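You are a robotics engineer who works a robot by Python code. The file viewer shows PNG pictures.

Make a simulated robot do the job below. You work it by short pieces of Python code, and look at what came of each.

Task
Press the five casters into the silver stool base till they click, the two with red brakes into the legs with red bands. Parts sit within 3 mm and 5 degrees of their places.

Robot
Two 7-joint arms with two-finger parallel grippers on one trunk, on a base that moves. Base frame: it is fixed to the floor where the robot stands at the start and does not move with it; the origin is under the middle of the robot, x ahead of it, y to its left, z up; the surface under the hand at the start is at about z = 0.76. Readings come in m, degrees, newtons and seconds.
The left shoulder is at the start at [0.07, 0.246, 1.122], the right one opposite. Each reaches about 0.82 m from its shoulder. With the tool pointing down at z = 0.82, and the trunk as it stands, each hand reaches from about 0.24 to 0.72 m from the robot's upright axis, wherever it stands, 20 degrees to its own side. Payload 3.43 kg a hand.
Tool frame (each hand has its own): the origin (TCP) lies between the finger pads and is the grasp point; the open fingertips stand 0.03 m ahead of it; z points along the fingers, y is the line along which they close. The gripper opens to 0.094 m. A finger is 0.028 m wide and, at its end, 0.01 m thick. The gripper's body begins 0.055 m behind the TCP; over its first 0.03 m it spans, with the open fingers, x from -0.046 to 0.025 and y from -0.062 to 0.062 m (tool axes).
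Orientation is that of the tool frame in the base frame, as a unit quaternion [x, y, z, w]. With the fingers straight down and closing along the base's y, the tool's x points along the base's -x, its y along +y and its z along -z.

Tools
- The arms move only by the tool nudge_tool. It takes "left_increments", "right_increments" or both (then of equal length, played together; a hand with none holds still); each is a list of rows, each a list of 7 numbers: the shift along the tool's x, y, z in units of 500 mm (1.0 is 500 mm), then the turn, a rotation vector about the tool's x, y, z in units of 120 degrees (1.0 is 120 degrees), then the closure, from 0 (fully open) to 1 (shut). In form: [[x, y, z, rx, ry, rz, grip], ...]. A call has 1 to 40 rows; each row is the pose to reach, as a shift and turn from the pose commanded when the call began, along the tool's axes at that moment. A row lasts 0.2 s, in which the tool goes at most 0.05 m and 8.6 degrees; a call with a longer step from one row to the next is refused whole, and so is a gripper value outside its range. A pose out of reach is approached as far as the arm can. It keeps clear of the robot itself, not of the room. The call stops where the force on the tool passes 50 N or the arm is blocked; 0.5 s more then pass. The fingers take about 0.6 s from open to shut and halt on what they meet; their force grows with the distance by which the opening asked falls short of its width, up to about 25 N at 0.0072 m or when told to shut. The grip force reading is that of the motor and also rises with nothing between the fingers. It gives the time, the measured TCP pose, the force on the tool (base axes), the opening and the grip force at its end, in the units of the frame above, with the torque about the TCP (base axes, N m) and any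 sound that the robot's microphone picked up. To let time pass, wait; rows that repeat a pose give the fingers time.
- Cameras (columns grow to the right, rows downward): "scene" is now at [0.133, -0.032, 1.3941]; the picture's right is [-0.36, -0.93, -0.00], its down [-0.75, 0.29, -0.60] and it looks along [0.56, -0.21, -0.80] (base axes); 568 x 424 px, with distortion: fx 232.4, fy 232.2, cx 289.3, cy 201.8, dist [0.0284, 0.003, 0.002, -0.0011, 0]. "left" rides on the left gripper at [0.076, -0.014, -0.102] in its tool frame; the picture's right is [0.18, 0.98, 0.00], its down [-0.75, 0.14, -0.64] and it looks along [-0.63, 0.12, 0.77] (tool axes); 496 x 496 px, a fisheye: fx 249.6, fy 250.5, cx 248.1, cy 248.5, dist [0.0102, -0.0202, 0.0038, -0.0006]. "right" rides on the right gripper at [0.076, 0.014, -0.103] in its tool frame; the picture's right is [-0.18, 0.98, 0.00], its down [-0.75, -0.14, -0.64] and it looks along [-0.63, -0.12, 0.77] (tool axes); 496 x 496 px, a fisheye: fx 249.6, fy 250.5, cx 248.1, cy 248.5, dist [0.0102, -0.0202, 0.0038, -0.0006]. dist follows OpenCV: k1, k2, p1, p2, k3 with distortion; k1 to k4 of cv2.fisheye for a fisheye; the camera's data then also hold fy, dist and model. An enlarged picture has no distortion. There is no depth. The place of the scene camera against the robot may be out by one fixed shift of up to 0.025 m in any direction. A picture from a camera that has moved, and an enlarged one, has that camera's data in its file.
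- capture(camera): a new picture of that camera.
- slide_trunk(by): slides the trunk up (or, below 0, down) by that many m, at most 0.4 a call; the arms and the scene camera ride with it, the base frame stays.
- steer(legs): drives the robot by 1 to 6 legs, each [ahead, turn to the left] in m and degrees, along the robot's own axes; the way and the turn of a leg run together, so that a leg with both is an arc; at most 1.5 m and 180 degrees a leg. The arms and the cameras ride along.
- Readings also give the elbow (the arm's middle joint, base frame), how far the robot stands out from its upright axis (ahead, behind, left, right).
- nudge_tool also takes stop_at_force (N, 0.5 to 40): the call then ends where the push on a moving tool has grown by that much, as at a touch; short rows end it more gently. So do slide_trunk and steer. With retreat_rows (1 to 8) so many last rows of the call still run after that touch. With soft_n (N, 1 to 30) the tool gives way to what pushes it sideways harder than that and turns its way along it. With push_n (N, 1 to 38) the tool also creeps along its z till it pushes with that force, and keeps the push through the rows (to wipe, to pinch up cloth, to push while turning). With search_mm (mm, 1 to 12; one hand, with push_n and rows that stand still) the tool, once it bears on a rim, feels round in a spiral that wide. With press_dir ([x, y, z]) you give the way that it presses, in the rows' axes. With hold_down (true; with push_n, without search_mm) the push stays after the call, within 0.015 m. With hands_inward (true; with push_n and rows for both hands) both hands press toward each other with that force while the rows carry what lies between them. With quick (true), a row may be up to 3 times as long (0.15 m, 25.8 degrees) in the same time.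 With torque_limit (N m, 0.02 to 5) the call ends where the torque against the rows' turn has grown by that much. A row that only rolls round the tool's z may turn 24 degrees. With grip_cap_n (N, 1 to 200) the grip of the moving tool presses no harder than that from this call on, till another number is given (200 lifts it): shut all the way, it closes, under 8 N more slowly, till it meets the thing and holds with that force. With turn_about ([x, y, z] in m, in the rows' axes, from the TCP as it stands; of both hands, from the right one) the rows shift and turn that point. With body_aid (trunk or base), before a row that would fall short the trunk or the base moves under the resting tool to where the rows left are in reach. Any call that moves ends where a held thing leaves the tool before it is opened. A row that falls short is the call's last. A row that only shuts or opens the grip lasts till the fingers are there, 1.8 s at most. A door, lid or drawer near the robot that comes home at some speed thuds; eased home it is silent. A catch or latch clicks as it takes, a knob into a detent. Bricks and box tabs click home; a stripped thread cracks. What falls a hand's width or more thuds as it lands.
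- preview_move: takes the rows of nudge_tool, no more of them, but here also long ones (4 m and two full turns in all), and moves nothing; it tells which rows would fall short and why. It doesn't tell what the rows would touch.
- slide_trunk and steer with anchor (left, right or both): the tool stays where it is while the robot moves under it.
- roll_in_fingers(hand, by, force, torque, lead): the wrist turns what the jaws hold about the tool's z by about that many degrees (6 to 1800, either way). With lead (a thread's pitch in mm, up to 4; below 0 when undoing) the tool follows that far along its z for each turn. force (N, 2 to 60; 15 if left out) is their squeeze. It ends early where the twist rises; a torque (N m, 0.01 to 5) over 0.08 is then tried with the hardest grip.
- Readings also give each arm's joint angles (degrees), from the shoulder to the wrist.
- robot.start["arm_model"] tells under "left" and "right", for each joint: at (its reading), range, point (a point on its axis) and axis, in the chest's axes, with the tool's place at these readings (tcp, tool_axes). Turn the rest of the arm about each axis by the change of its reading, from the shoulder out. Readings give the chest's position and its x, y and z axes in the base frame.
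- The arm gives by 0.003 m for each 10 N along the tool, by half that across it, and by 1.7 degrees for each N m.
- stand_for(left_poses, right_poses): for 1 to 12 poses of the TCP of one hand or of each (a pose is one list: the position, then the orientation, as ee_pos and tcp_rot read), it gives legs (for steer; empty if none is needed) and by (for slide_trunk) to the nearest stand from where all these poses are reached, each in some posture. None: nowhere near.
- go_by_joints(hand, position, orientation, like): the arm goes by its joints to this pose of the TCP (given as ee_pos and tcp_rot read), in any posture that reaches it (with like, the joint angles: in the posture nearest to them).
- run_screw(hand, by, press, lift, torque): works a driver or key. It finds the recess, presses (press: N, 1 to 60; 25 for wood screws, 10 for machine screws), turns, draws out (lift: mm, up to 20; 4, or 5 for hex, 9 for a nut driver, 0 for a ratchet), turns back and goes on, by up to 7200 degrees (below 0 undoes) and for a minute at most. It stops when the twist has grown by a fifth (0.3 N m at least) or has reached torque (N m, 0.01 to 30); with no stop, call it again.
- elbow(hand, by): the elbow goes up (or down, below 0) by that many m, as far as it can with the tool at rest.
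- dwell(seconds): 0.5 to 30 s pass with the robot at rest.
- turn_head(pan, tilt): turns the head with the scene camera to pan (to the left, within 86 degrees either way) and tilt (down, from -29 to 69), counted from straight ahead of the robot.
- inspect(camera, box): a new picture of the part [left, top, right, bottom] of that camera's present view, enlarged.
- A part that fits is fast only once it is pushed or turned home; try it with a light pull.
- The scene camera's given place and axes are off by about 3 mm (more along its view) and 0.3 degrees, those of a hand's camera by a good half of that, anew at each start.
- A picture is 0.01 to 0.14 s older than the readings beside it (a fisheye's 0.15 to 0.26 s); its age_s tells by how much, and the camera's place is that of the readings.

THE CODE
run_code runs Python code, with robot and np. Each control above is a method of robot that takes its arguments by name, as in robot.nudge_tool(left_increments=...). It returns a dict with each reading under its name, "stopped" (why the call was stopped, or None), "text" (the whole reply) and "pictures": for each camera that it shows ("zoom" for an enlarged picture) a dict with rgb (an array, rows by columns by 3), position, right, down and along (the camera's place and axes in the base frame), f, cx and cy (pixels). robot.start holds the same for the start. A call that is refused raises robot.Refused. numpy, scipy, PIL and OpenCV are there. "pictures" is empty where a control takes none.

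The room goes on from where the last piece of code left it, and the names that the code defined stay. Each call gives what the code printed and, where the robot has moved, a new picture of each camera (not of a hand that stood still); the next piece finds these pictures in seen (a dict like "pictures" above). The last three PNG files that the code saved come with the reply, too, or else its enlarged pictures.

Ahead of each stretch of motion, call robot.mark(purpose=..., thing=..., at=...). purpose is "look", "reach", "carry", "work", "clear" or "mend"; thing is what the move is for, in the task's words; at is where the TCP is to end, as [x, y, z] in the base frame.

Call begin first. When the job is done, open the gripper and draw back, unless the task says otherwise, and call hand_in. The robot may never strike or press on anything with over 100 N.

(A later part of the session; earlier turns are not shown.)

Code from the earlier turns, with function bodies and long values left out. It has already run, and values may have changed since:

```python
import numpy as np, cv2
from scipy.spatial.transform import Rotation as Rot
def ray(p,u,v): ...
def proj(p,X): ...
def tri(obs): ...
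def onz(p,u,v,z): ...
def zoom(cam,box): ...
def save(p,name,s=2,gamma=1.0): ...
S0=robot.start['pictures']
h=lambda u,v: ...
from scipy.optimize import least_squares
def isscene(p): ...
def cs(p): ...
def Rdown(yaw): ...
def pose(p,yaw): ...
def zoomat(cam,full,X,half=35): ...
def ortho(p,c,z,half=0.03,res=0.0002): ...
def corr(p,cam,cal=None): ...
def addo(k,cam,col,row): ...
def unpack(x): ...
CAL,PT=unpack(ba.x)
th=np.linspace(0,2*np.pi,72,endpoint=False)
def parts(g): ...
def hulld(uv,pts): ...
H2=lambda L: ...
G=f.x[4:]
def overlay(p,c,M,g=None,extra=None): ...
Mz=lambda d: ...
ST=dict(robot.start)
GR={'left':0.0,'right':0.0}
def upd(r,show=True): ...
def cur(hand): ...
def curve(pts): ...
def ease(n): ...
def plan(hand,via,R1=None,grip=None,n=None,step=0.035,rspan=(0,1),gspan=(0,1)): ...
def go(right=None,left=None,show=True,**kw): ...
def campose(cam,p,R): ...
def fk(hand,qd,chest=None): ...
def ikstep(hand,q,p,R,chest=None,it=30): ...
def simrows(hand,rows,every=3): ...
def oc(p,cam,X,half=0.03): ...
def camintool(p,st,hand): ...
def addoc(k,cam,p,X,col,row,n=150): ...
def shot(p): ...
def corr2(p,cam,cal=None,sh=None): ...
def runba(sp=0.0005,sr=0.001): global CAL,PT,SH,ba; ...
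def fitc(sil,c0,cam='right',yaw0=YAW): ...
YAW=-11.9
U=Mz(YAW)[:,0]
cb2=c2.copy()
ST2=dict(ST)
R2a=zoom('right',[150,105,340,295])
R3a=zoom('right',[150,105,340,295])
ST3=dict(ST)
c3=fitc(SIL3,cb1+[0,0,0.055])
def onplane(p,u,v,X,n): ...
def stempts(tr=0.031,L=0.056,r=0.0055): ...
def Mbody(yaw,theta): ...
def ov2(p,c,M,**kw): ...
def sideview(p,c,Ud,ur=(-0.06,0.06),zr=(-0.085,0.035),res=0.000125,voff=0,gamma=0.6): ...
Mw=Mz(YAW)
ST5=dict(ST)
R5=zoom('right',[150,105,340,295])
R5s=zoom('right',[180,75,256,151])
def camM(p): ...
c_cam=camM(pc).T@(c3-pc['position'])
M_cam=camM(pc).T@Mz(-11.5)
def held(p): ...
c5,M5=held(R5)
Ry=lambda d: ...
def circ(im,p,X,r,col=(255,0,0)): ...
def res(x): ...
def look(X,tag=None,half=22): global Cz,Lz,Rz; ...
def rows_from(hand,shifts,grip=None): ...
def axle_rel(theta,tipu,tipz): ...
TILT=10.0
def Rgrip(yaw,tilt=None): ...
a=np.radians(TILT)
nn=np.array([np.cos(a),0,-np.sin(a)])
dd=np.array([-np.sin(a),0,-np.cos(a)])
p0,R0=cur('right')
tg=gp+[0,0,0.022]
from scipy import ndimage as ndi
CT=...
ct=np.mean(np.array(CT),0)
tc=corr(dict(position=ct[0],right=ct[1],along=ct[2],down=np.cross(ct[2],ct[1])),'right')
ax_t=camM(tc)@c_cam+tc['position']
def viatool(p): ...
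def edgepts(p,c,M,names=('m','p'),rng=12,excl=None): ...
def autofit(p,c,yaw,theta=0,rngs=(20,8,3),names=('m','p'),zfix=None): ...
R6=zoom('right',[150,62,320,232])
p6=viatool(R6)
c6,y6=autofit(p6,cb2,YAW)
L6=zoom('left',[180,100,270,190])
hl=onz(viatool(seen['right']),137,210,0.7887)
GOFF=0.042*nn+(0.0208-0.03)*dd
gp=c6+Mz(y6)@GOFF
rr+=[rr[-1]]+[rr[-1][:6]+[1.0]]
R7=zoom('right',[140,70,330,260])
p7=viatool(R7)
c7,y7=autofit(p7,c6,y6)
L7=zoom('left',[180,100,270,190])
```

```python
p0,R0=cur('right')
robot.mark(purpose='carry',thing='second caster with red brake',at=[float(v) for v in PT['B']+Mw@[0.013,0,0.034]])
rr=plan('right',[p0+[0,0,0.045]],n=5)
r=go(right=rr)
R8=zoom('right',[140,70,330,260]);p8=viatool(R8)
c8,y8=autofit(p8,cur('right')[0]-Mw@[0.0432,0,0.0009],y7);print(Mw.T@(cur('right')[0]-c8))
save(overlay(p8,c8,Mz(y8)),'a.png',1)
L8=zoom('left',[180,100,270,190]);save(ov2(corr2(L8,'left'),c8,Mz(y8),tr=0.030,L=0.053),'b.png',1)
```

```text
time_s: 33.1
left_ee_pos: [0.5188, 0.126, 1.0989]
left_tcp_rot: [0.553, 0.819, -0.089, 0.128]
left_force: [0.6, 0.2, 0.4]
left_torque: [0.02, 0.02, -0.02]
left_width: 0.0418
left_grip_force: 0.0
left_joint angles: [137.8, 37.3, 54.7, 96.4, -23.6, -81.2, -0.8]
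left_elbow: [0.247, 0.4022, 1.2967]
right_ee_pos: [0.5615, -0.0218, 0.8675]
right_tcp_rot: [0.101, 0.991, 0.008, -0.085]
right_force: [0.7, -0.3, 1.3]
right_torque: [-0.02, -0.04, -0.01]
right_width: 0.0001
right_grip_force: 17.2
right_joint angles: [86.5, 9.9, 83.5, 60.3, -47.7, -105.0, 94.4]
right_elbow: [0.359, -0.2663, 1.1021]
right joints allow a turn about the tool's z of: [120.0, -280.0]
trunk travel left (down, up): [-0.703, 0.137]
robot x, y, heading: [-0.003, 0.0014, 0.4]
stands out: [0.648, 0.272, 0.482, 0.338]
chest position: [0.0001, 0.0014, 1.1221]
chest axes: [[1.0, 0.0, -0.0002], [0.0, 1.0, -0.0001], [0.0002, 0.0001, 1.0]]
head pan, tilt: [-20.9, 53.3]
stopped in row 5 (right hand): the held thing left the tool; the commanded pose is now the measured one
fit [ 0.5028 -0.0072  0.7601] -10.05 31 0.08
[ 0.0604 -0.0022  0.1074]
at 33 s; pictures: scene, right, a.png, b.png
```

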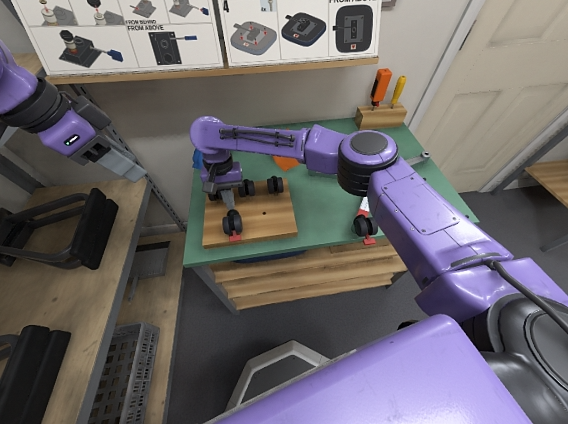

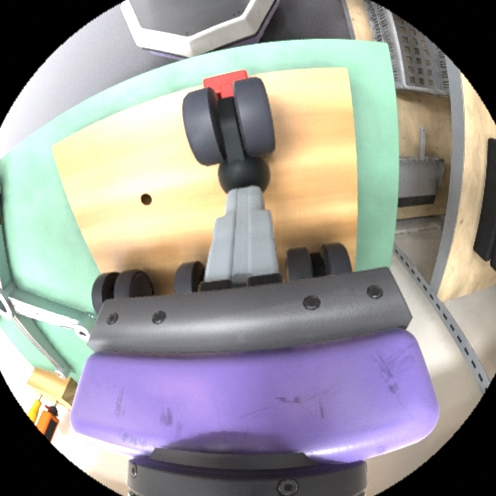

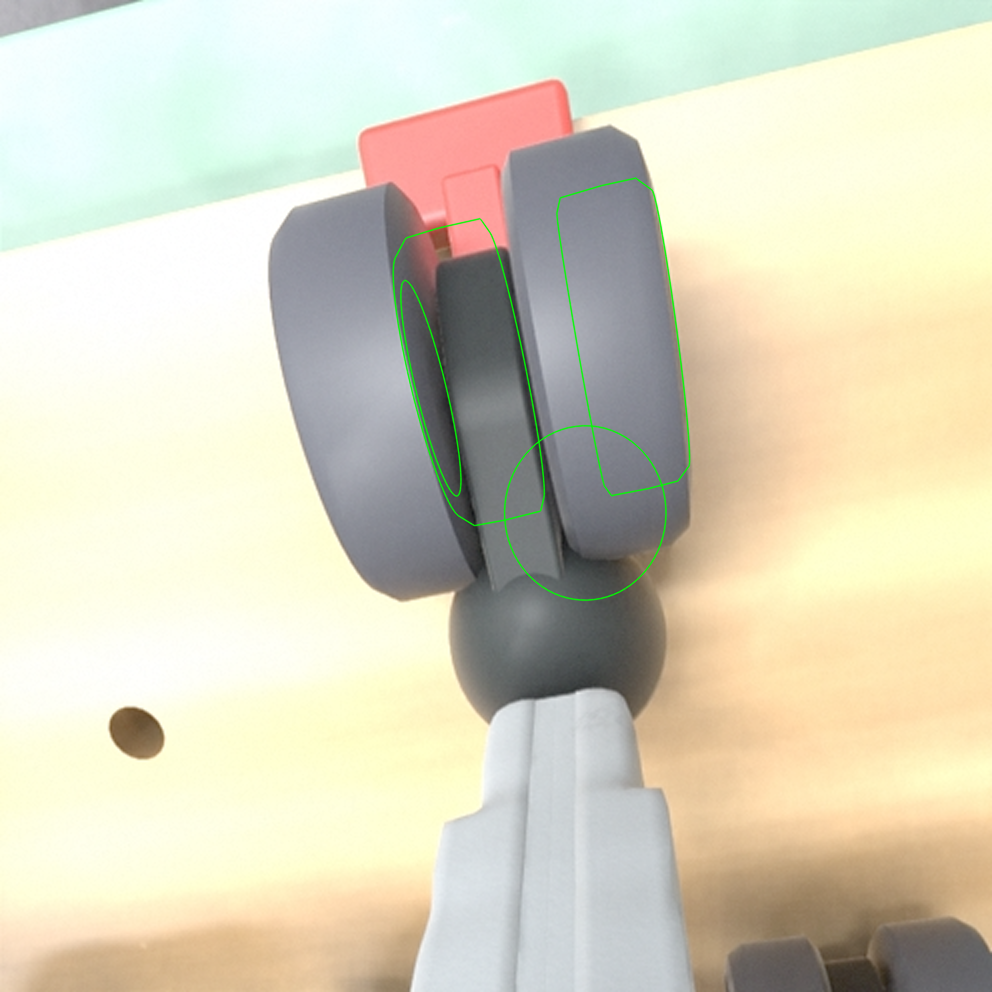

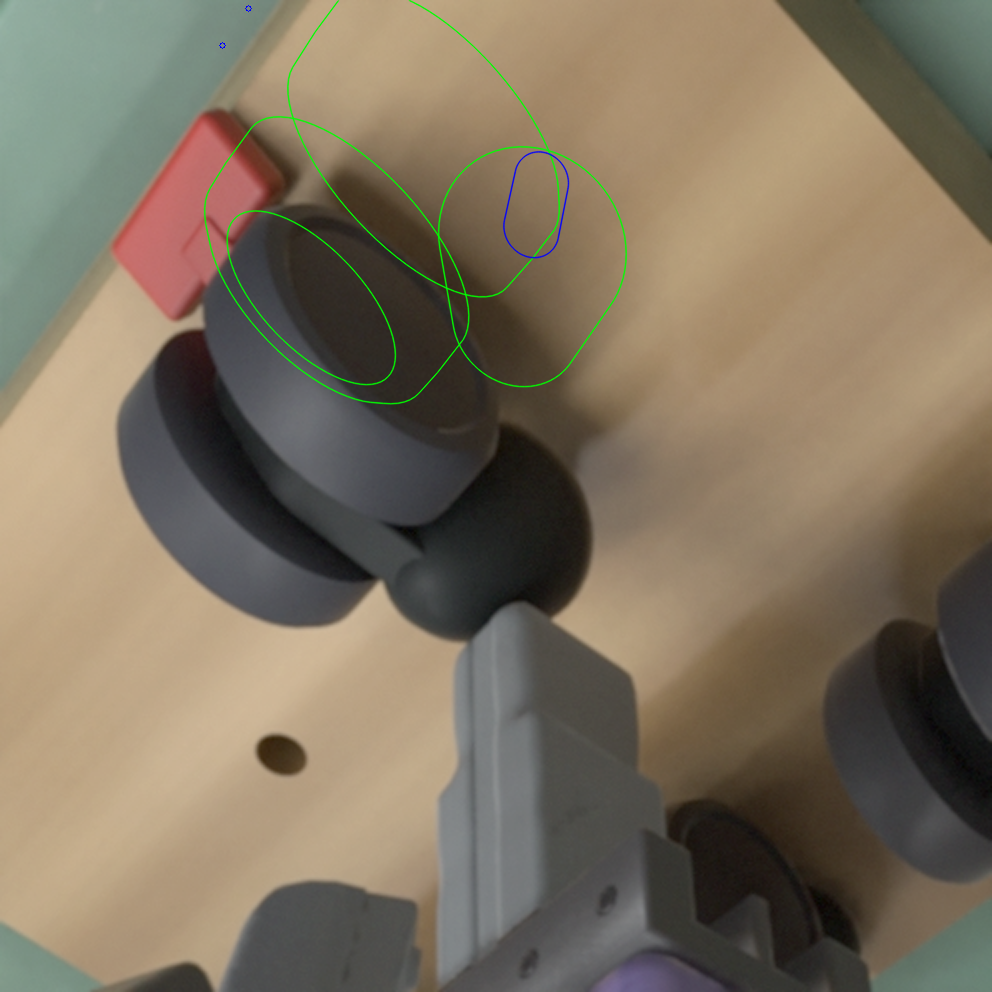

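```python
SIL8=[(R8,'m',H2([(388,182),(340,195),(293,207),(272,245),(270,310),(290,410),(325,505),(365,578),(402,601),(440,594)])),
(R8,'p',H2([(512,150),(560,138),(610,125),(638,141),(660,220),(678,340),(689,460),(688,528),(670,547)]))]
P=parts(G)
f=least_squares(lambda x:np.concatenate([hulld(proj(p8,P[n]@Mz(x[3]*1000).T+x[:3]),pts) for _,n,pts in SIL8]),[0.51,-0.015,0.825,-0.012],x_scale=0.001)
print(f.x)
c8,y8=autofit(p8,f.x[:3],f.x[3]*1000,-22,rngs=(6,3))
L8=zoom('left',[180,100,270,190]);C8=zoom('scene',[195,192,271,249])
for p,n in((p8,'a'),(corr2(L8,'left'),'b'),(corr2(C8,'scene'),'c')): save(ov2(p,c8,Mbody(y8,-22),tr=0.030,L=0.053),n+'.png',1)
```

```text
[ 0.5038 -0.0113  0.8227 -0.0105]
fit [ 0.5039 -0.0113  0.8231] -10.53 137 0.46
at 33 s; pictures: a.png, b.png, c.png
```

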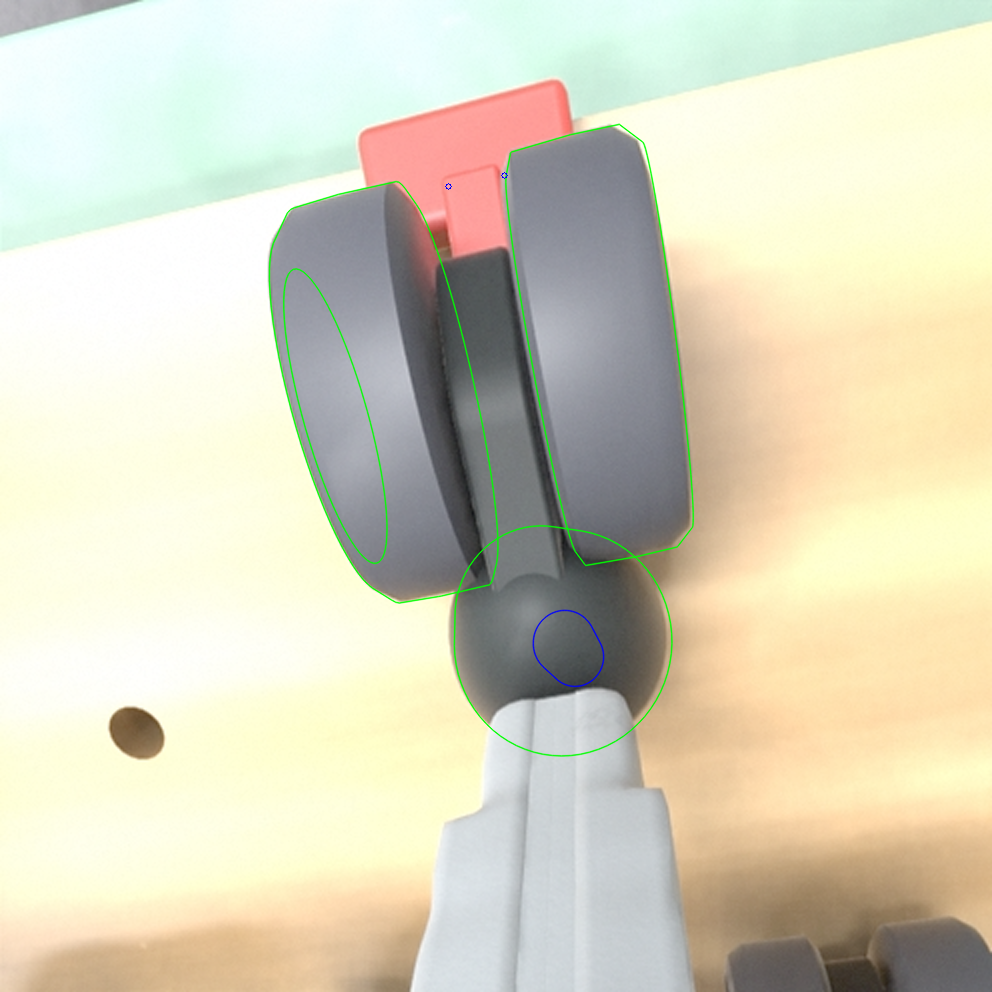

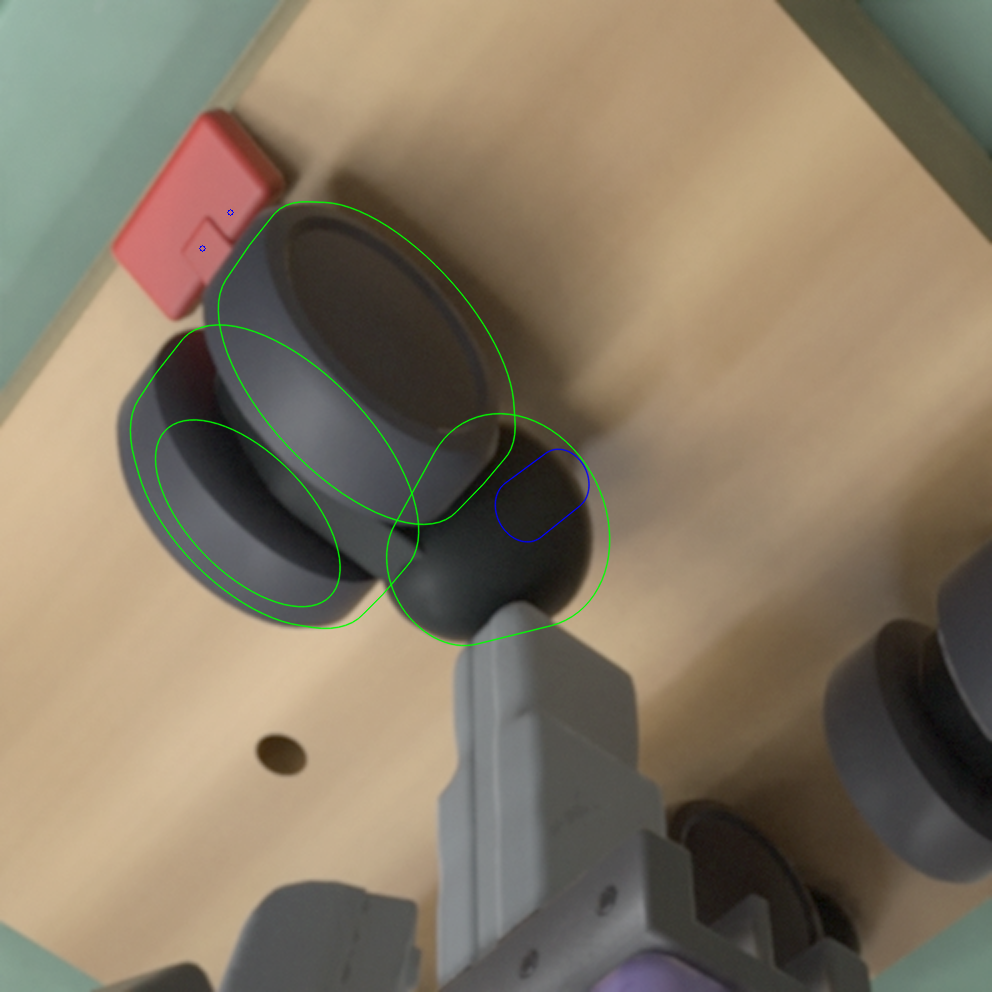

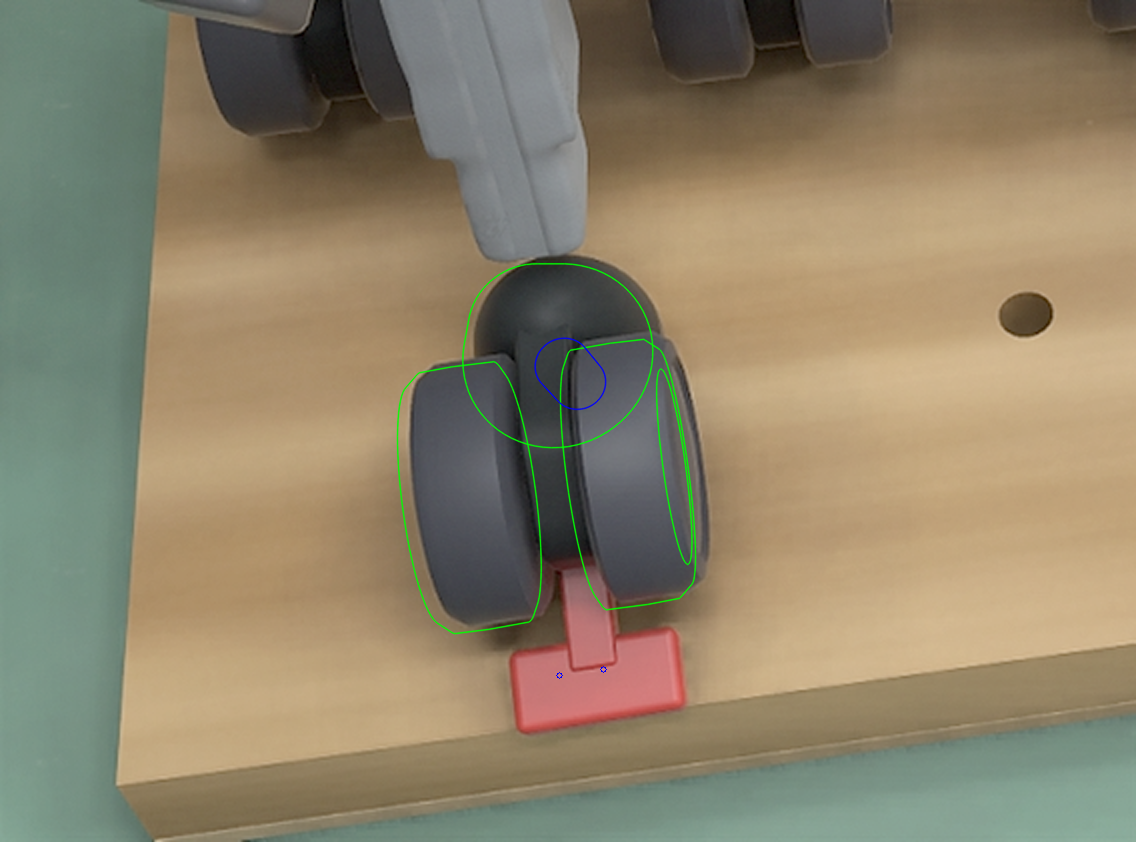

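```python
p0,R0=cur('right')
gp=c8+Mz(y8)@[0.003,0,0.003]
robot.mark(purpose='mend',thing='second caster with red brake',at=[float(v) for v in gp])
GR['right']=0.2
rr=plan('right',[gp+[0.008,0,0.045],gp+[0,0,0.008]],Rdown(y8),n=7,rspan=(0,0.8))
rr=[[0,0,-0.002,0,0,0,0.7],[0,0,-0.004,0,0,0,0.4],[0,0,-0.004,0,0,0,0.2]]+rr
r=go(right=rr);print(gp)
R9=zoom('right',[150,105,340,295]);p9=viatool(R9)
c9,y9=autofit(p9,c8+[0,-0.002,0],y8,-21);print(Mz(y9).T@(cur('right')[0]-c9))
save(overlay(p9,c9,Mbody(y9,-21)),'a.png',1)
```

```text
time_s: 35.6
left_ee_pos: [0.5189, 0.1258, 1.0989]
left_tcp_rot: [0.553, 0.819, -0.089, 0.128]
left_force: [0.2, 0.5, -1.1]
left_torque: [0.03, -0.01, 0.02]
left_width: 0.0418
left_grip_force: 0.0
left_joint angles: [137.8, 37.3, 54.7, 96.4, -23.5, -81.2, -0.8]
left_elbow: [0.2462, 0.4025, 1.2933]
right_ee_pos: [0.5063, -0.0139, 0.8373]
right_tcp_rot: [0.092, 0.996, 0.003, -0.002]
right_force: [0.1, 0.7, 0.4]
right_torque: [0.01, 0.04, 0.01]
right_width: 0.0748
right_grip_force: 0.1
right_joint angles: [87.1, 17.4, 78.2, 84.3, -64.0, -91.8, 105.2]
right_elbow: [0.3539, -0.3055, 1.1026]
right joints allow a turn about the tool's z of: [110.0, -280.0]
trunk travel left (down, up): [-0.703, 0.137]
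robot x, y, heading: [-0.003, 0.0014, 0.4]
stands out: [0.567, 0.272, 0.482, 0.375]
chest position: [0.0002, 0.0013, 1.1217]
chest axes: [[1.0, 0.0, -0.0003], [0.0, 1.0, 0.0], [0.0003, 0.0, 1.0]]
head pan, tilt: [-20.9, 53.3]
[ 0.5068 -0.0119  0.8261]
fit [ 0.5026 -0.0129  0.8228] -10.41 124 0.37
[ 0.0039 -0.0003  0.0145]
at 36 s; pictures: scene, right, a.png
```

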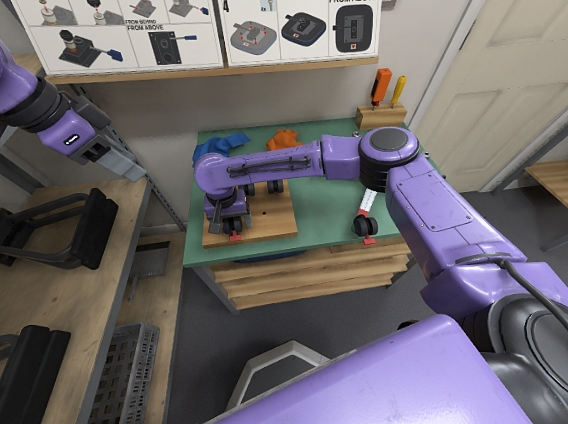

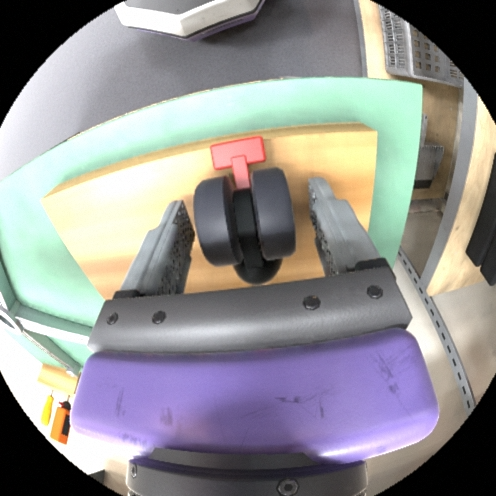

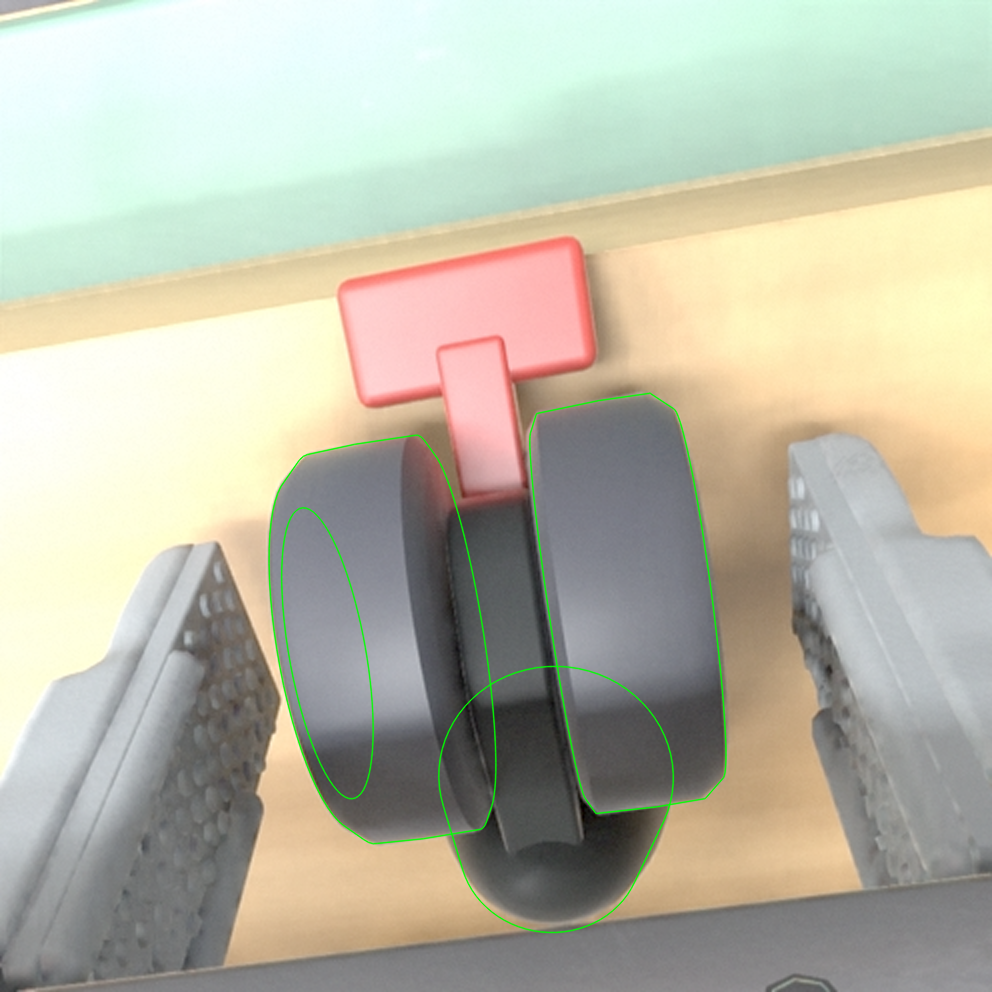

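```python
p0,R0=cur('right')
rr=plan('right',[p0+[0,0.0003,-0.010]],n=2);rr+=[rr[-1][:6]+[1.0]]
r=go(right=rr,show=False);print(ST['right_ee_pos'],ST['right_width'],ST['right_grip_force'],ST['right_force'],r['stopped'])
assert 0.049<ST['right_width']<0.054
R10=zoom('right',[150,105,340,295]);c10,y10=autofit(viatool(R10),c9,y9,-21)
p0,R0=cur('right');axt=R0.inv().apply(c10-p0);print(axt)
HOV=np.array([0.042,0.012,0.078])
tg=PT['B']+Mw@HOV-Rdown(YAW).apply(axt)
robot.mark(purpose='carry',thing='second caster with red brake',at=[float(v) for v in tg])
rr=plan('right',[p0+Mw@[0.012,0,0.016],p0+Mw@[0.016,0,0.05],p0+Mw@[0.012,-0.02,0.11],np.array([0.46,-0.36,0.955]),tg+[0,0.02,0.06],tg],Rdown(YAW),n=26,rspan=(0.2,0.9))
print(robot.preview_move(right_increments=rr)['text'])
r=go(right=rr+[rr[-1]]*2);print(tg)
```

```text
[0.5061, -0.0142, 0.8258] 0.0519 24.7 [0.4, -0.4, 0.0] None
fit [ 0.5028 -0.0131  0.8238] -8.15 83 0.62
[0.0034 0.0004 0.002 ]
every row is in reach
time_s: 42.9
left_ee_pos: [0.5187, 0.1256, 1.099]
left_tcp_rot: [0.553, 0.819, -0.089, 0.128]
left_force: [-0.7, 0.5, 0.0]
left_mean force: [0.12, 0.13, -0.03]
left_torque: [0.01, 0.0, 0.0]
left_width: 0.0418
left_grip_force: 0.0
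left_joint angles: [137.8, 37.3, 54.7, 96.5, -23.7, -81.1, -0.9]
left_elbow: [0.2429, 0.4028, 1.294]
right_ee_pos: [0.3877, -0.6173, 0.8756]
right_tcp_rot: [0.104, 0.995, -0.003, 0.002]
right_force: [-0.3, 0.2, -0.9]
right_mean force: [-0.09, 0.11, -1.36]
right_torque: [0.0, 0.02, 0.0]
right_width: 0.0519
right_grip_force: 24.8
right_joint angles: [102.5, 97.2, 69.8, 88.4, -61.5, -98.6, 33.7]
right_elbow: [0.0655, -0.5374, 1.1116]
right joints allow a turn about the tool's z of: [140.0, -200.0]
trunk travel left (down, up): [-0.703, 0.137]
robot x, y, heading: [-0.003, 0.0014, 0.4]
stands out: [0.567, 0.272, 0.482, 0.672]
chest position: [-0.0002, -0.0009, 1.1238]
chest axes: [[1.0, 0.0, -0.0001], [0.0, 1.0, 0.0003], [0.0001, -0.0003, 1.0]]
head pan, tilt: [-20.9, 53.3]
[ 0.3874 -0.6174  0.8745]
at 43 s; pictures: scene, right, 140_zoom.png
```

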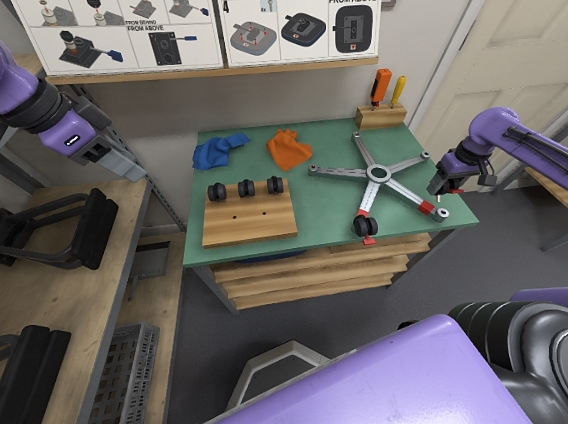

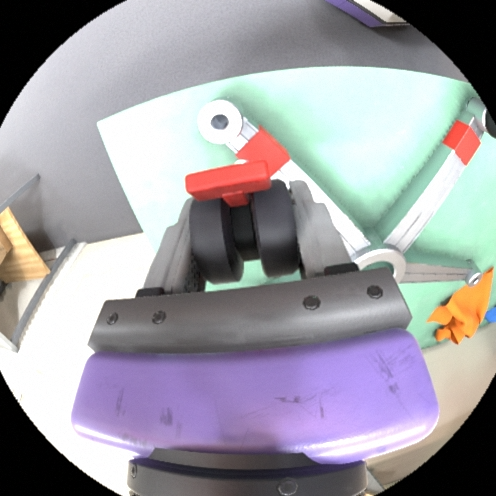

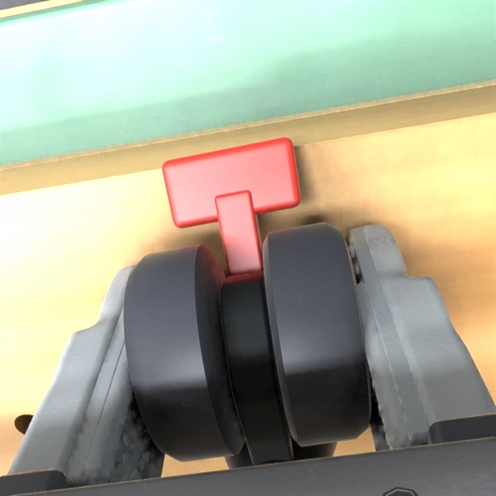

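```python
def fitsock(p,X0,show=None,gam=3):
    # coarse: ring search, then radial edges of the flat top (inner r 7.25, outer 15.6 mm)
    X=np.array(X0,float);rs=0.0001
    im=ortho(p,X,X[2],0.032,0.0002).astype(float).mean(2)/255;g=ndi.gaussian_gradient_magnitude(im**gam,1.2);g=np.minimum(g,0.04)
    yy,xx=np.mgrid[-82:83,-82:83];rr_=np.hypot(xx,yy);T=2*np.exp(-(rr_-36.2)**2/2)+np.exp(-(rr_-78)**2/2)-0.25*((rr_>41)&(rr_<73))
    m=cv2.matchTemplate(g.astype(np.float32),T.astype(np.float32),cv2.TM_CCORR);i,j=np.unravel_index(m.argmax(),m.shape)
    X[0]-=(i+82-160)*0.0002;X[1]-=(j+82-160)*0.0002
    imc=ortho(p,X,X[2],0.025,rs);im=ndi.gaussian_filter((imc.astype(float).mean(2)/255)**gam,1.2)
    pts=[]
    for r0,w in((72.5,6),(156,7)):
        for a in np.linspace(0,2*np.pi,90,endpoint=False):
            r_=np.arange(r0-w,r0+w,.25);gg=np.abs(np.gradient(ndi.map_coordinates(im,[250+r_*np.cos(a),250+r_*np.sin(a)],order=1)));gg=ndi.gaussian_filter1d(gg,3);k=gg.argmax()
            if gg[k]>0.004 and 0<k<len(r_)-1: pts.append((r_[k]*np.cos(a),r_[k]*np.sin(a),r0))
    pts=np.array(pts)
    f=least_squares(lambda x:np.hypot(pts[:,0]-x[0],pts[:,1]-x[1])-pts[:,2]*x[2]-x[3]*np.where(pts[:,2]>100,1,-1),[0,0,1,0],loss='cauchy',f_scale=0.7)
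    Xc=X-[f.x[0]*rs,f.x[1]*rs,0];zs=p['position'][2]-(p['position'][2]-X[2])/f.x[2]
    print('socket',Xc,'z by size',round(zs,4),len(pts),np.median(np.abs(f.fun)).round(2))
    out=(255*(imc/255.)**gam).astype(np.uint8)
    for r0 in(72.5,156): cv2.circle(out,(int((250+f.x[1])*16),int((250+f.x[0])*16)),int(r0*f.x[2]*16),(255,0,0),1,cv2.LINE_AA,4)
    return Xc,out
XA,_=fitsock(corr(R5s,'right'),PT['A']);print(Mw.T@(c5-XA))
def fitheld(p,theta):
    # the axle lies along the tool's y and midway between the fingers: fit its x, z only
    p0,R0=cur('right');M=R0.as_matrix()@Rot.from_quat([0,1,0,0]).as_matrix();P=parts(G);x=axt[[0,2]].copy()
    for rng in(12,5,3):
        c=p0+R0.apply([x[0],0,x[1]]);E=edgepts(p,c,M@Ry(theta),rng=rng)
        f=least_squares(lambda x:np.concatenate([hulld(proj(p,P[n]@M.T+p0+R0.apply([x[0],0,x[1]])),pts) for n,pts in E]),x,x_scale=0.001,loss='cauchy',f_scale=0.7);x=f.x
    print('axle in tool',x,len(f.fun),np.median(np.abs(f.fun)).round(2))
    return p0+R0.apply([x[0],0,x[1]]),M
R11=zoom('right',[150,105,340,295]);R11s=zoom('right',[182,83,258,159])
c11,M11=fitheld(viatool(R11),45)
XB,im=fitsock(viatool(R11s),PT['B']);print(Mw.T@(c11-XB))
im2=ov2(viatool(R11),c11,M11@Ry(47),tr=0.0335,L=0.052)
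save(np.hstack([cv2.resize(im,(700,700)),cv2.resize(im2,(700,700),interpolation=cv2.INTER_AREA)]),'a.png',1)
look(PT['B']+[0.02,0,0.03])
pp=corr2(Cz,'scene');im=ov2(pp,c11-XB+PT['B'],M11@Ry(47),tr=0.0335,L=0.052);circ(im,pp,PT['B'],0.0072);save(im,'b.png',1)
```

```text
socket [ 0.3932 -0.3593  0.7945] z by size 0.7948 137 0.16
[0.0422 0.0121 0.0781]
axle in tool [0.0025 0.0026] 92 0.65
socket [ 0.3405 -0.6204  0.7945] z by size 0.7942 137 0.2
[0.043  0.0128 0.0785]
at 43 s; pictures: a.png, b.png
```

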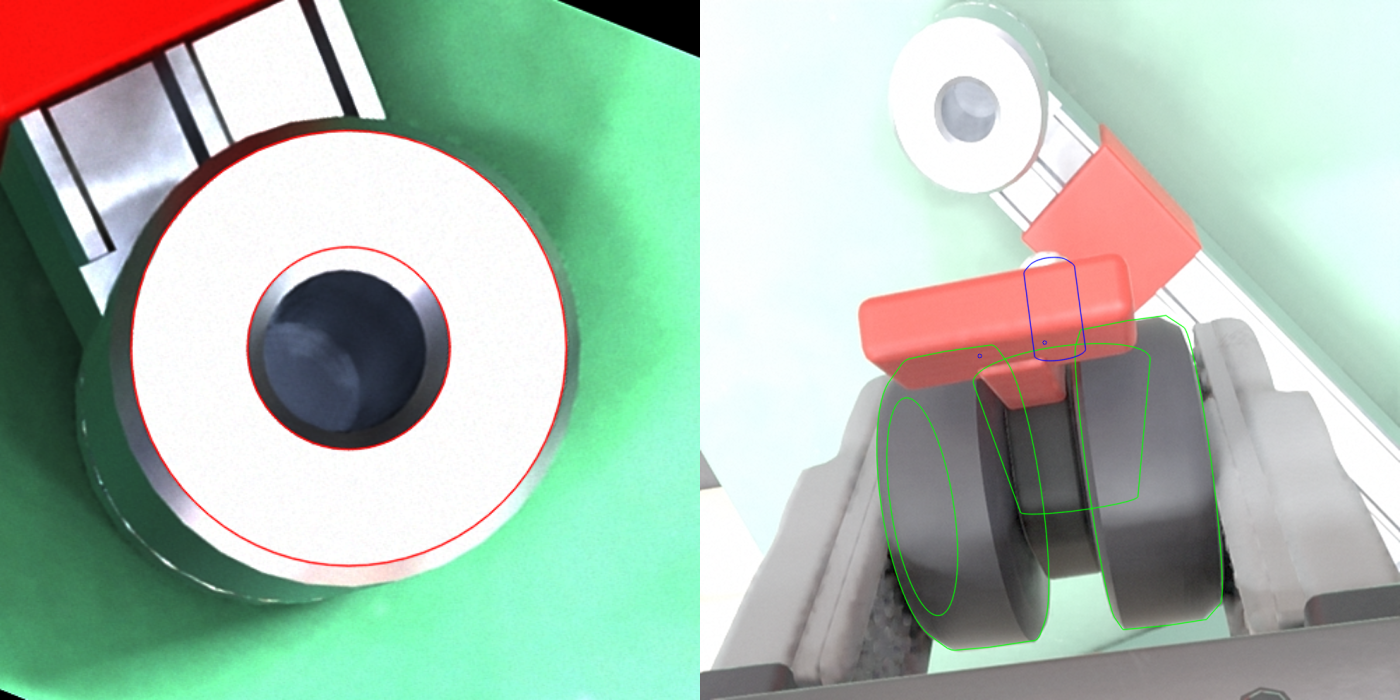

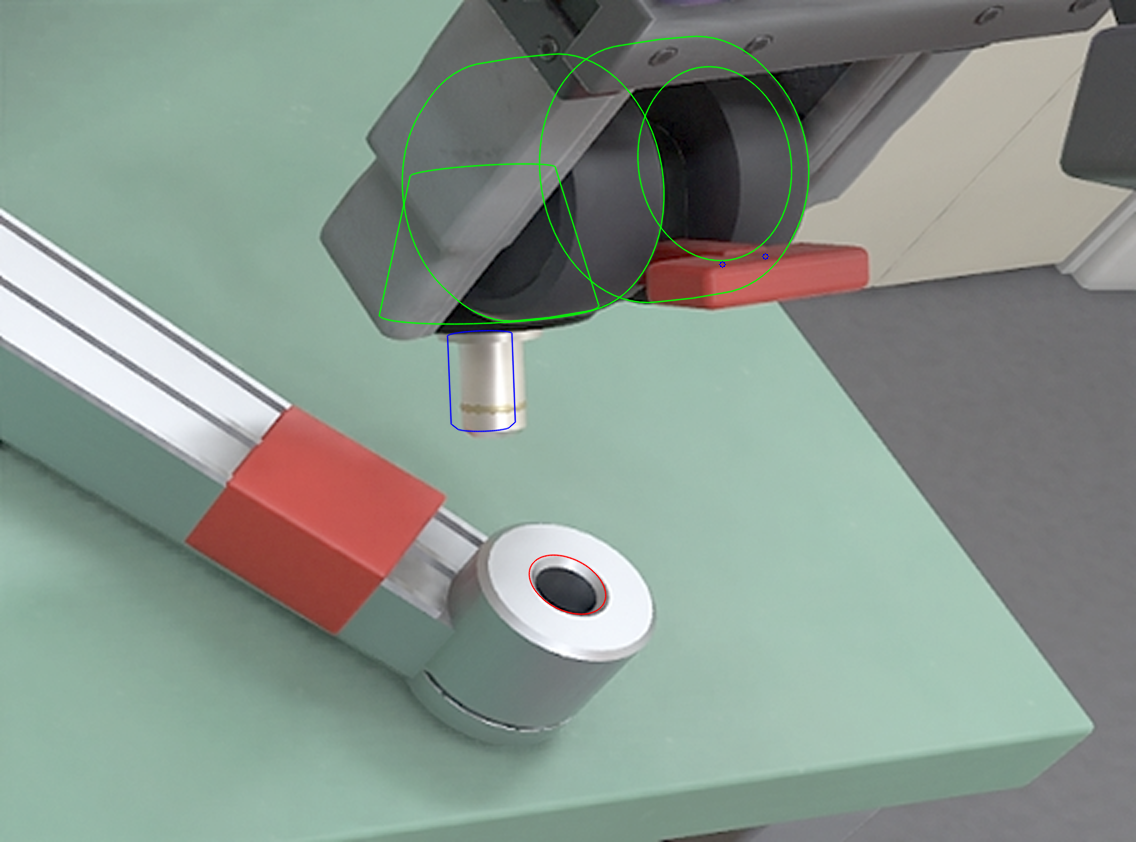

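```python
ARC=[(10.5,57.2),(6.5,57.3),(2,57.6),(-2.5,57.6),(-7,57.2),(-11.5,56.5),(-16,55.4),(-20.2,54.0),(-24.2,52.3),(-27.5,50.4),(-30.3,48.3),(-31.7,46.2),(-31.8,43),(-31.8,40),(-31.8,37.5),(-31.8,35.5)]
def entry(rel,tip,vfin=0.0):
    # rel: axle from socket (U,V,z, mm); tip: stem tip from axle (mm)
    e=np.array([-tip[0]-0.5,-tip[1],-tip[2]-1.8])
    c,L=curve([rel,e+[0,0,14],e]);n=int(np.ceil(L[-1]/4.5))
    pts=[np.array([np.interp(s_,L,c[:,i]) for i in range(3)]) for s_ in np.linspace(0,L[-1],n+1)[1:]]
    Rr=np.hypot(tip[0],tip[2]);u=e[0]-1.7
    while u>12.5:
        pts.append(np.array([u,e[1],np.sqrt(Rr**2-(u+1.5)**2)-3.2]));u-=4
    arc=[a for a in ARC if a[0]<e[0]-1]
    for i,(u,z) in enumerate(arc): pts.append(np.array([u,e[1]+(vfin-e[1])*min(1,i/9),z]))
    return np.array(pts)
rel=Mw.T@(c11-XB)*1000
pts=entry(rel,[-16,-0.5,-59.5],0.2);print(pts.round(1))
shf=[Mw@(q-rel)/1000 for q in pts]
robot.mark(purpose='carry',thing='second caster with red brake',at=[float(a) for a in cur('right')[0]+shf[-1]])
r=go(right=rows_from('right',shf),stop_at_force=7);
look(PT['B']+[0,0,0.03]-0.02*U)
save(sideview(corr2(Lz,'left'),PT['B'],U,ur=(-0.09,0.03),zr=(-0.05,0.07)),'a.png',1)
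c12,M12=fitheld(viatool(Rz),0);print(Mw.T@(c12-XB));save(ov2(viatool(Rz),c12,M12),'b.png',1);save(Cz,'c.png',gamma=0.7)
```

```text
[[ 39.1  11.   77.5]
 [ 35.3   9.3  76.3]
 [ 31.5   7.7  74.9]
 [ 27.8   6.   73.2]
 [ 24.3   4.4  71.2]
 [ 21.    3.   68.8]
 [ 18.2   1.7  65.7]
 [ 16.2   0.8  62. ]
 [ 15.5   0.5  57.7]
 [ 13.8   0.5  56.5]
 [ 10.5   0.5  57.2]
 [  6.5   0.5  57.3]
 [  2.    0.4  57.6]
 [ -2.5   0.4  57.6]
 [ -7.    0.4  57.2]
 [-11.5   0.3  56.5]
 [-16.    0.3  55.4]
 [-20.2   0.3  54. ]
 [-24.2   0.2  52.3]
 [-27.5   0.2  50.4]
 [-30.3   0.2  48.3]
 [-31.7   0.2  46.2]
 [-31.8   0.2  43. ]
 [-31.8   0.2  40. ]
 [-31.8   0.2  37.5]
 [-31.8   0.2  35.5]]
time_s: 48.4
left_ee_pos: [0.5186, 0.1258, 1.0991]
left_tcp_rot: [0.553, 0.819, -0.089, 0.128]
left_force: [-0.8, 0.3, 0.0]
left_torque: [0.0, -0.01, 0.01]
left_width: 0.0418
left_grip_force: 0.0
left_joint angles: [137.8, 37.3, 54.7, 96.4, -23.6, -81.2, -0.8]
left_elbow: [0.2429, 0.4028, 1.294]
right_ee_pos: [0.3118, -0.6128, 0.8337]
right_tcp_rot: [0.104, 0.995, -0.001, 0.002]
right_force: [-0.8, 0.5, 0.0]
right_torque: [0.07, -0.04, -0.03]
right_width: 0.0519
right_grip_force: 24.6
right_joint angles: [94.5, 110.1, 71.1, 99.5, -67.6, -90.1, 28.7]
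right_elbow: [-0.0027, -0.5256, 1.1064]
right joints allow a turn about the tool's z of: [140.0, -200.0]
trunk travel left (down, up): [-0.703, 0.137]
robot x, y, heading: [-0.003, 0.0014, 0.4]
stands out: [0.567, 0.272, 0.482, 0.668]
chest position: [-0.0004, 0.0008, 1.1229]
chest axes: [[1.0, -0.0001, 0.0], [0.0001, 1.0, 0.0001], [0.0, -0.0001, 1.0]]
head pan, tilt: [-20.9, 53.3]
axle in tool [0.0024 0.0027] 120 0.77
[-0.032   0.0015  0.0365]
at 48 s; pictures: scene, right, a.png, b.png, c.png
```

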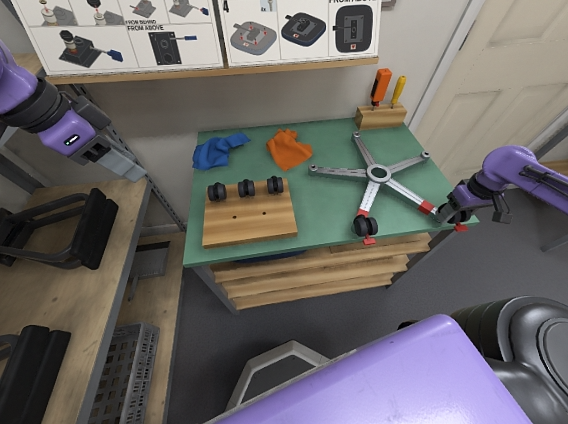

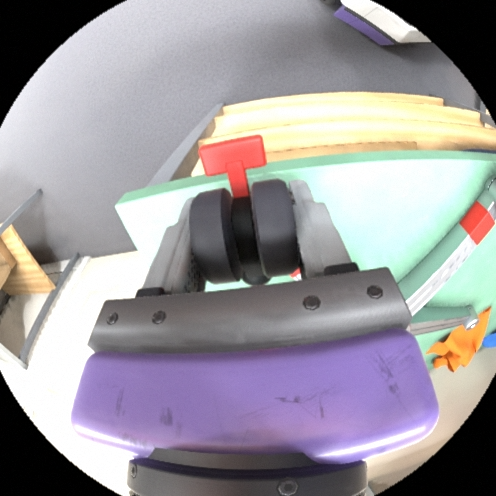

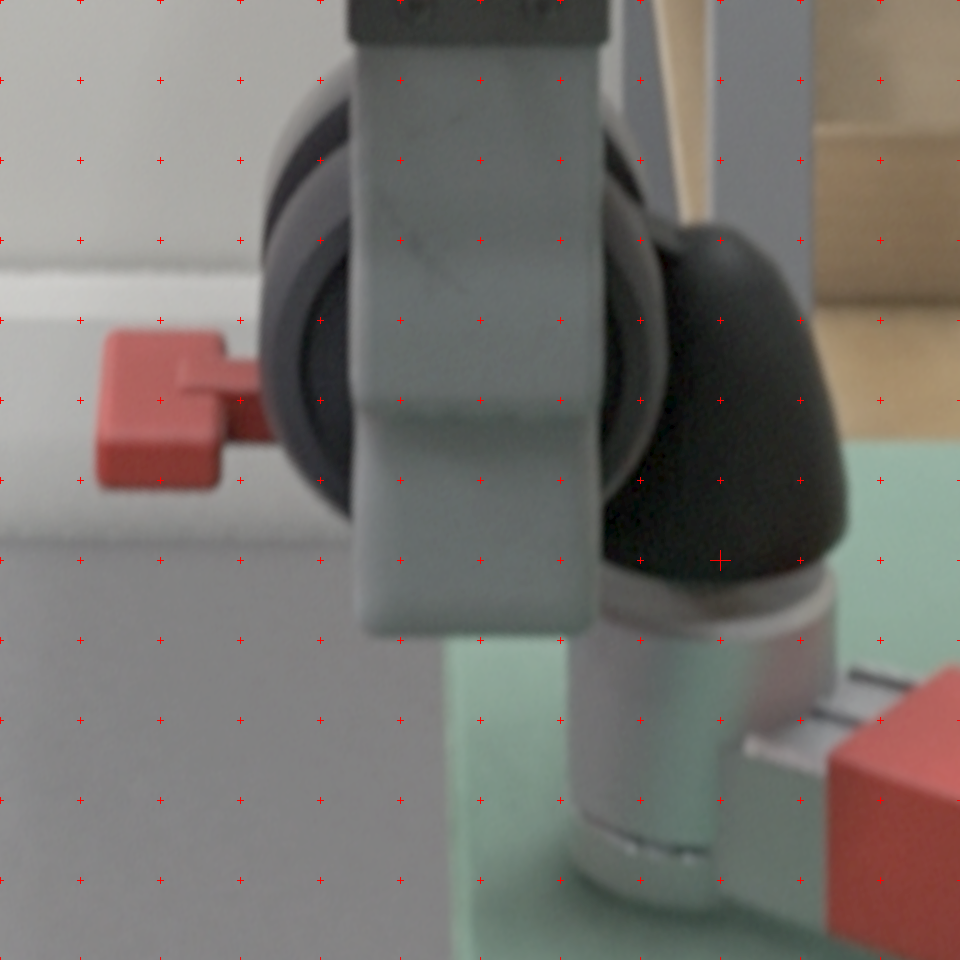

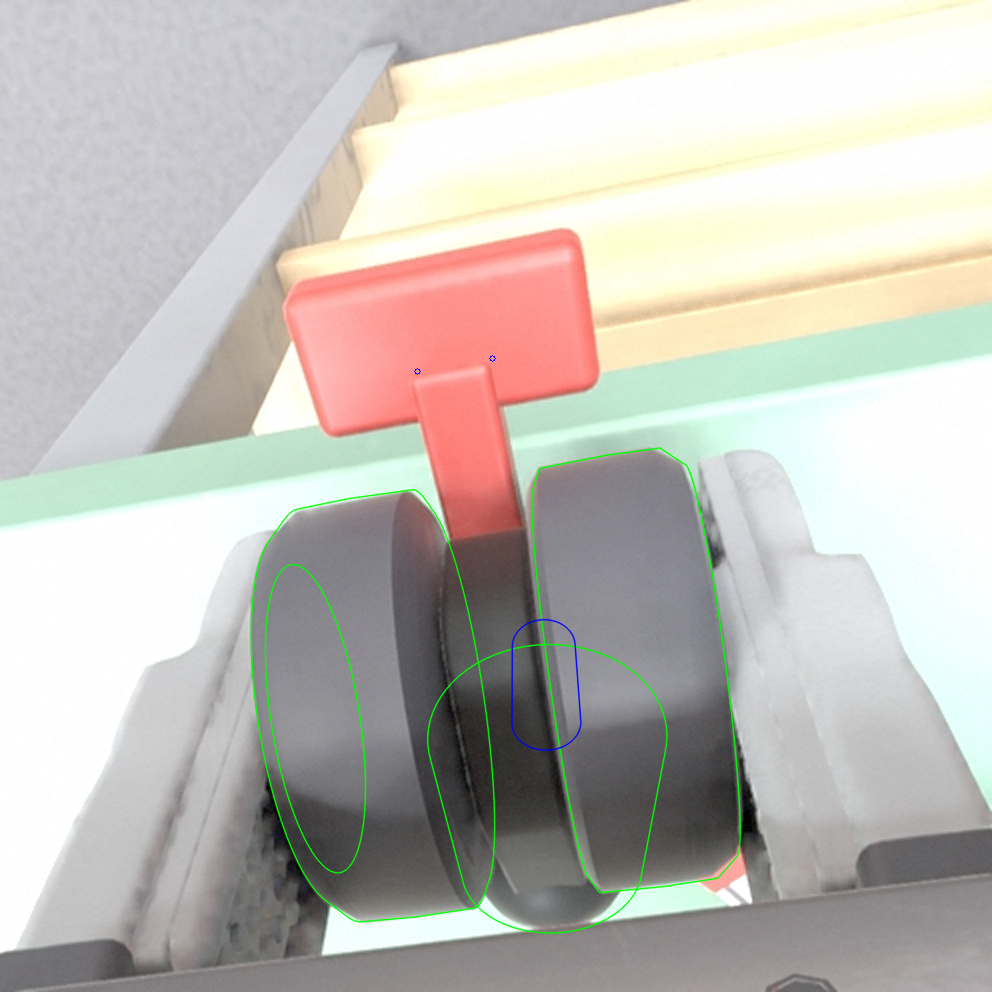

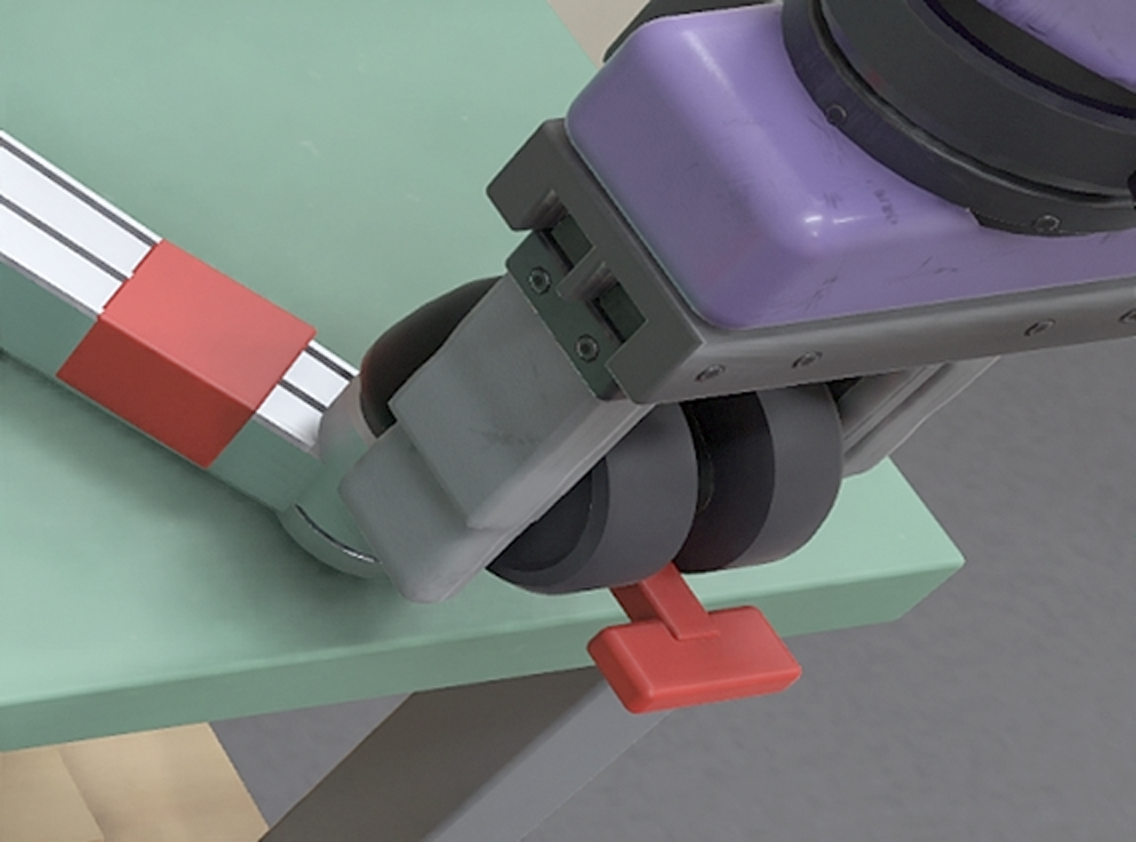

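```python
def brief(r):
    print([l for l in r['text'].split('\n') if l.startswith(('time','right_ee','right_force','right_mean','right_width','right_torque','right_joint a','right_elbow','heard','stopped','row')) or ':' not in l])
def press(name,depth=14.0):
    robot.mark(purpose='work',thing=name,at=[float(a) for a in cur('right')[0]+[0,0,-0.003]])
    r=go(right=rows_from('right',[np.array([0,0,-z/1000]) for z in np.linspace(0,depth,7)[1:]]),stop_at_force=34,show=False);brief(r);return r
def pull(F):
    up=F*0.41+1.8
    r=go(right=rows_from('right',[np.array([0,0,z*up/1000]) for z in (0.35,0.7,0.92,1,1,1)]),show=False);brief(r);return r
r=press('second caster with red brake')
if 'snap' in r['text'] or 'click' in r['text']:
    r=pull(r['right_force'][2])
look(PT['B']+[0,0,0.03]-0.02*U)
save(sideview(corr2(Lz,'left'),PT['B'],U,ur=(-0.09,0.03),zr=(-0.05,0.07)),'a.png',1)
```

```text
['time_s: 49.9', 'right_ee_pos: [0.3103, -0.6136, 0.8312]', 'right_force: [-2.1, -6.3, 26.8]', 'right_torque: [0.22, -0.01, 0.03]', 'right_width: 0.0519', 'right_joint angles: [94.5, 109.8, 70.3, 98.8, -68.1, -88.6, 27.9]', 'right_elbow: [-0.0009, -0.5276, 1.108]', 'heard: snap']
['time_s: 51.2', 'right_ee_pos: [0.3104, -0.6137, 0.8312]', 'right_force: [-2.1, -0.4, -2.1]', 'right_mean force: [-2.95, 0.26, -1.79]', 'right_torque: [0.02, -0.03, 0.01]', 'right_width: 0.0519', 'right_joint angles: [94.3, 110.1, 70.9, 99.5, -67.8, -89.8, 28.7]', 'right_elbow: [-0.0008, -0.5256, 1.1065]']
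at 51 s; pictures: scene, a.png
```

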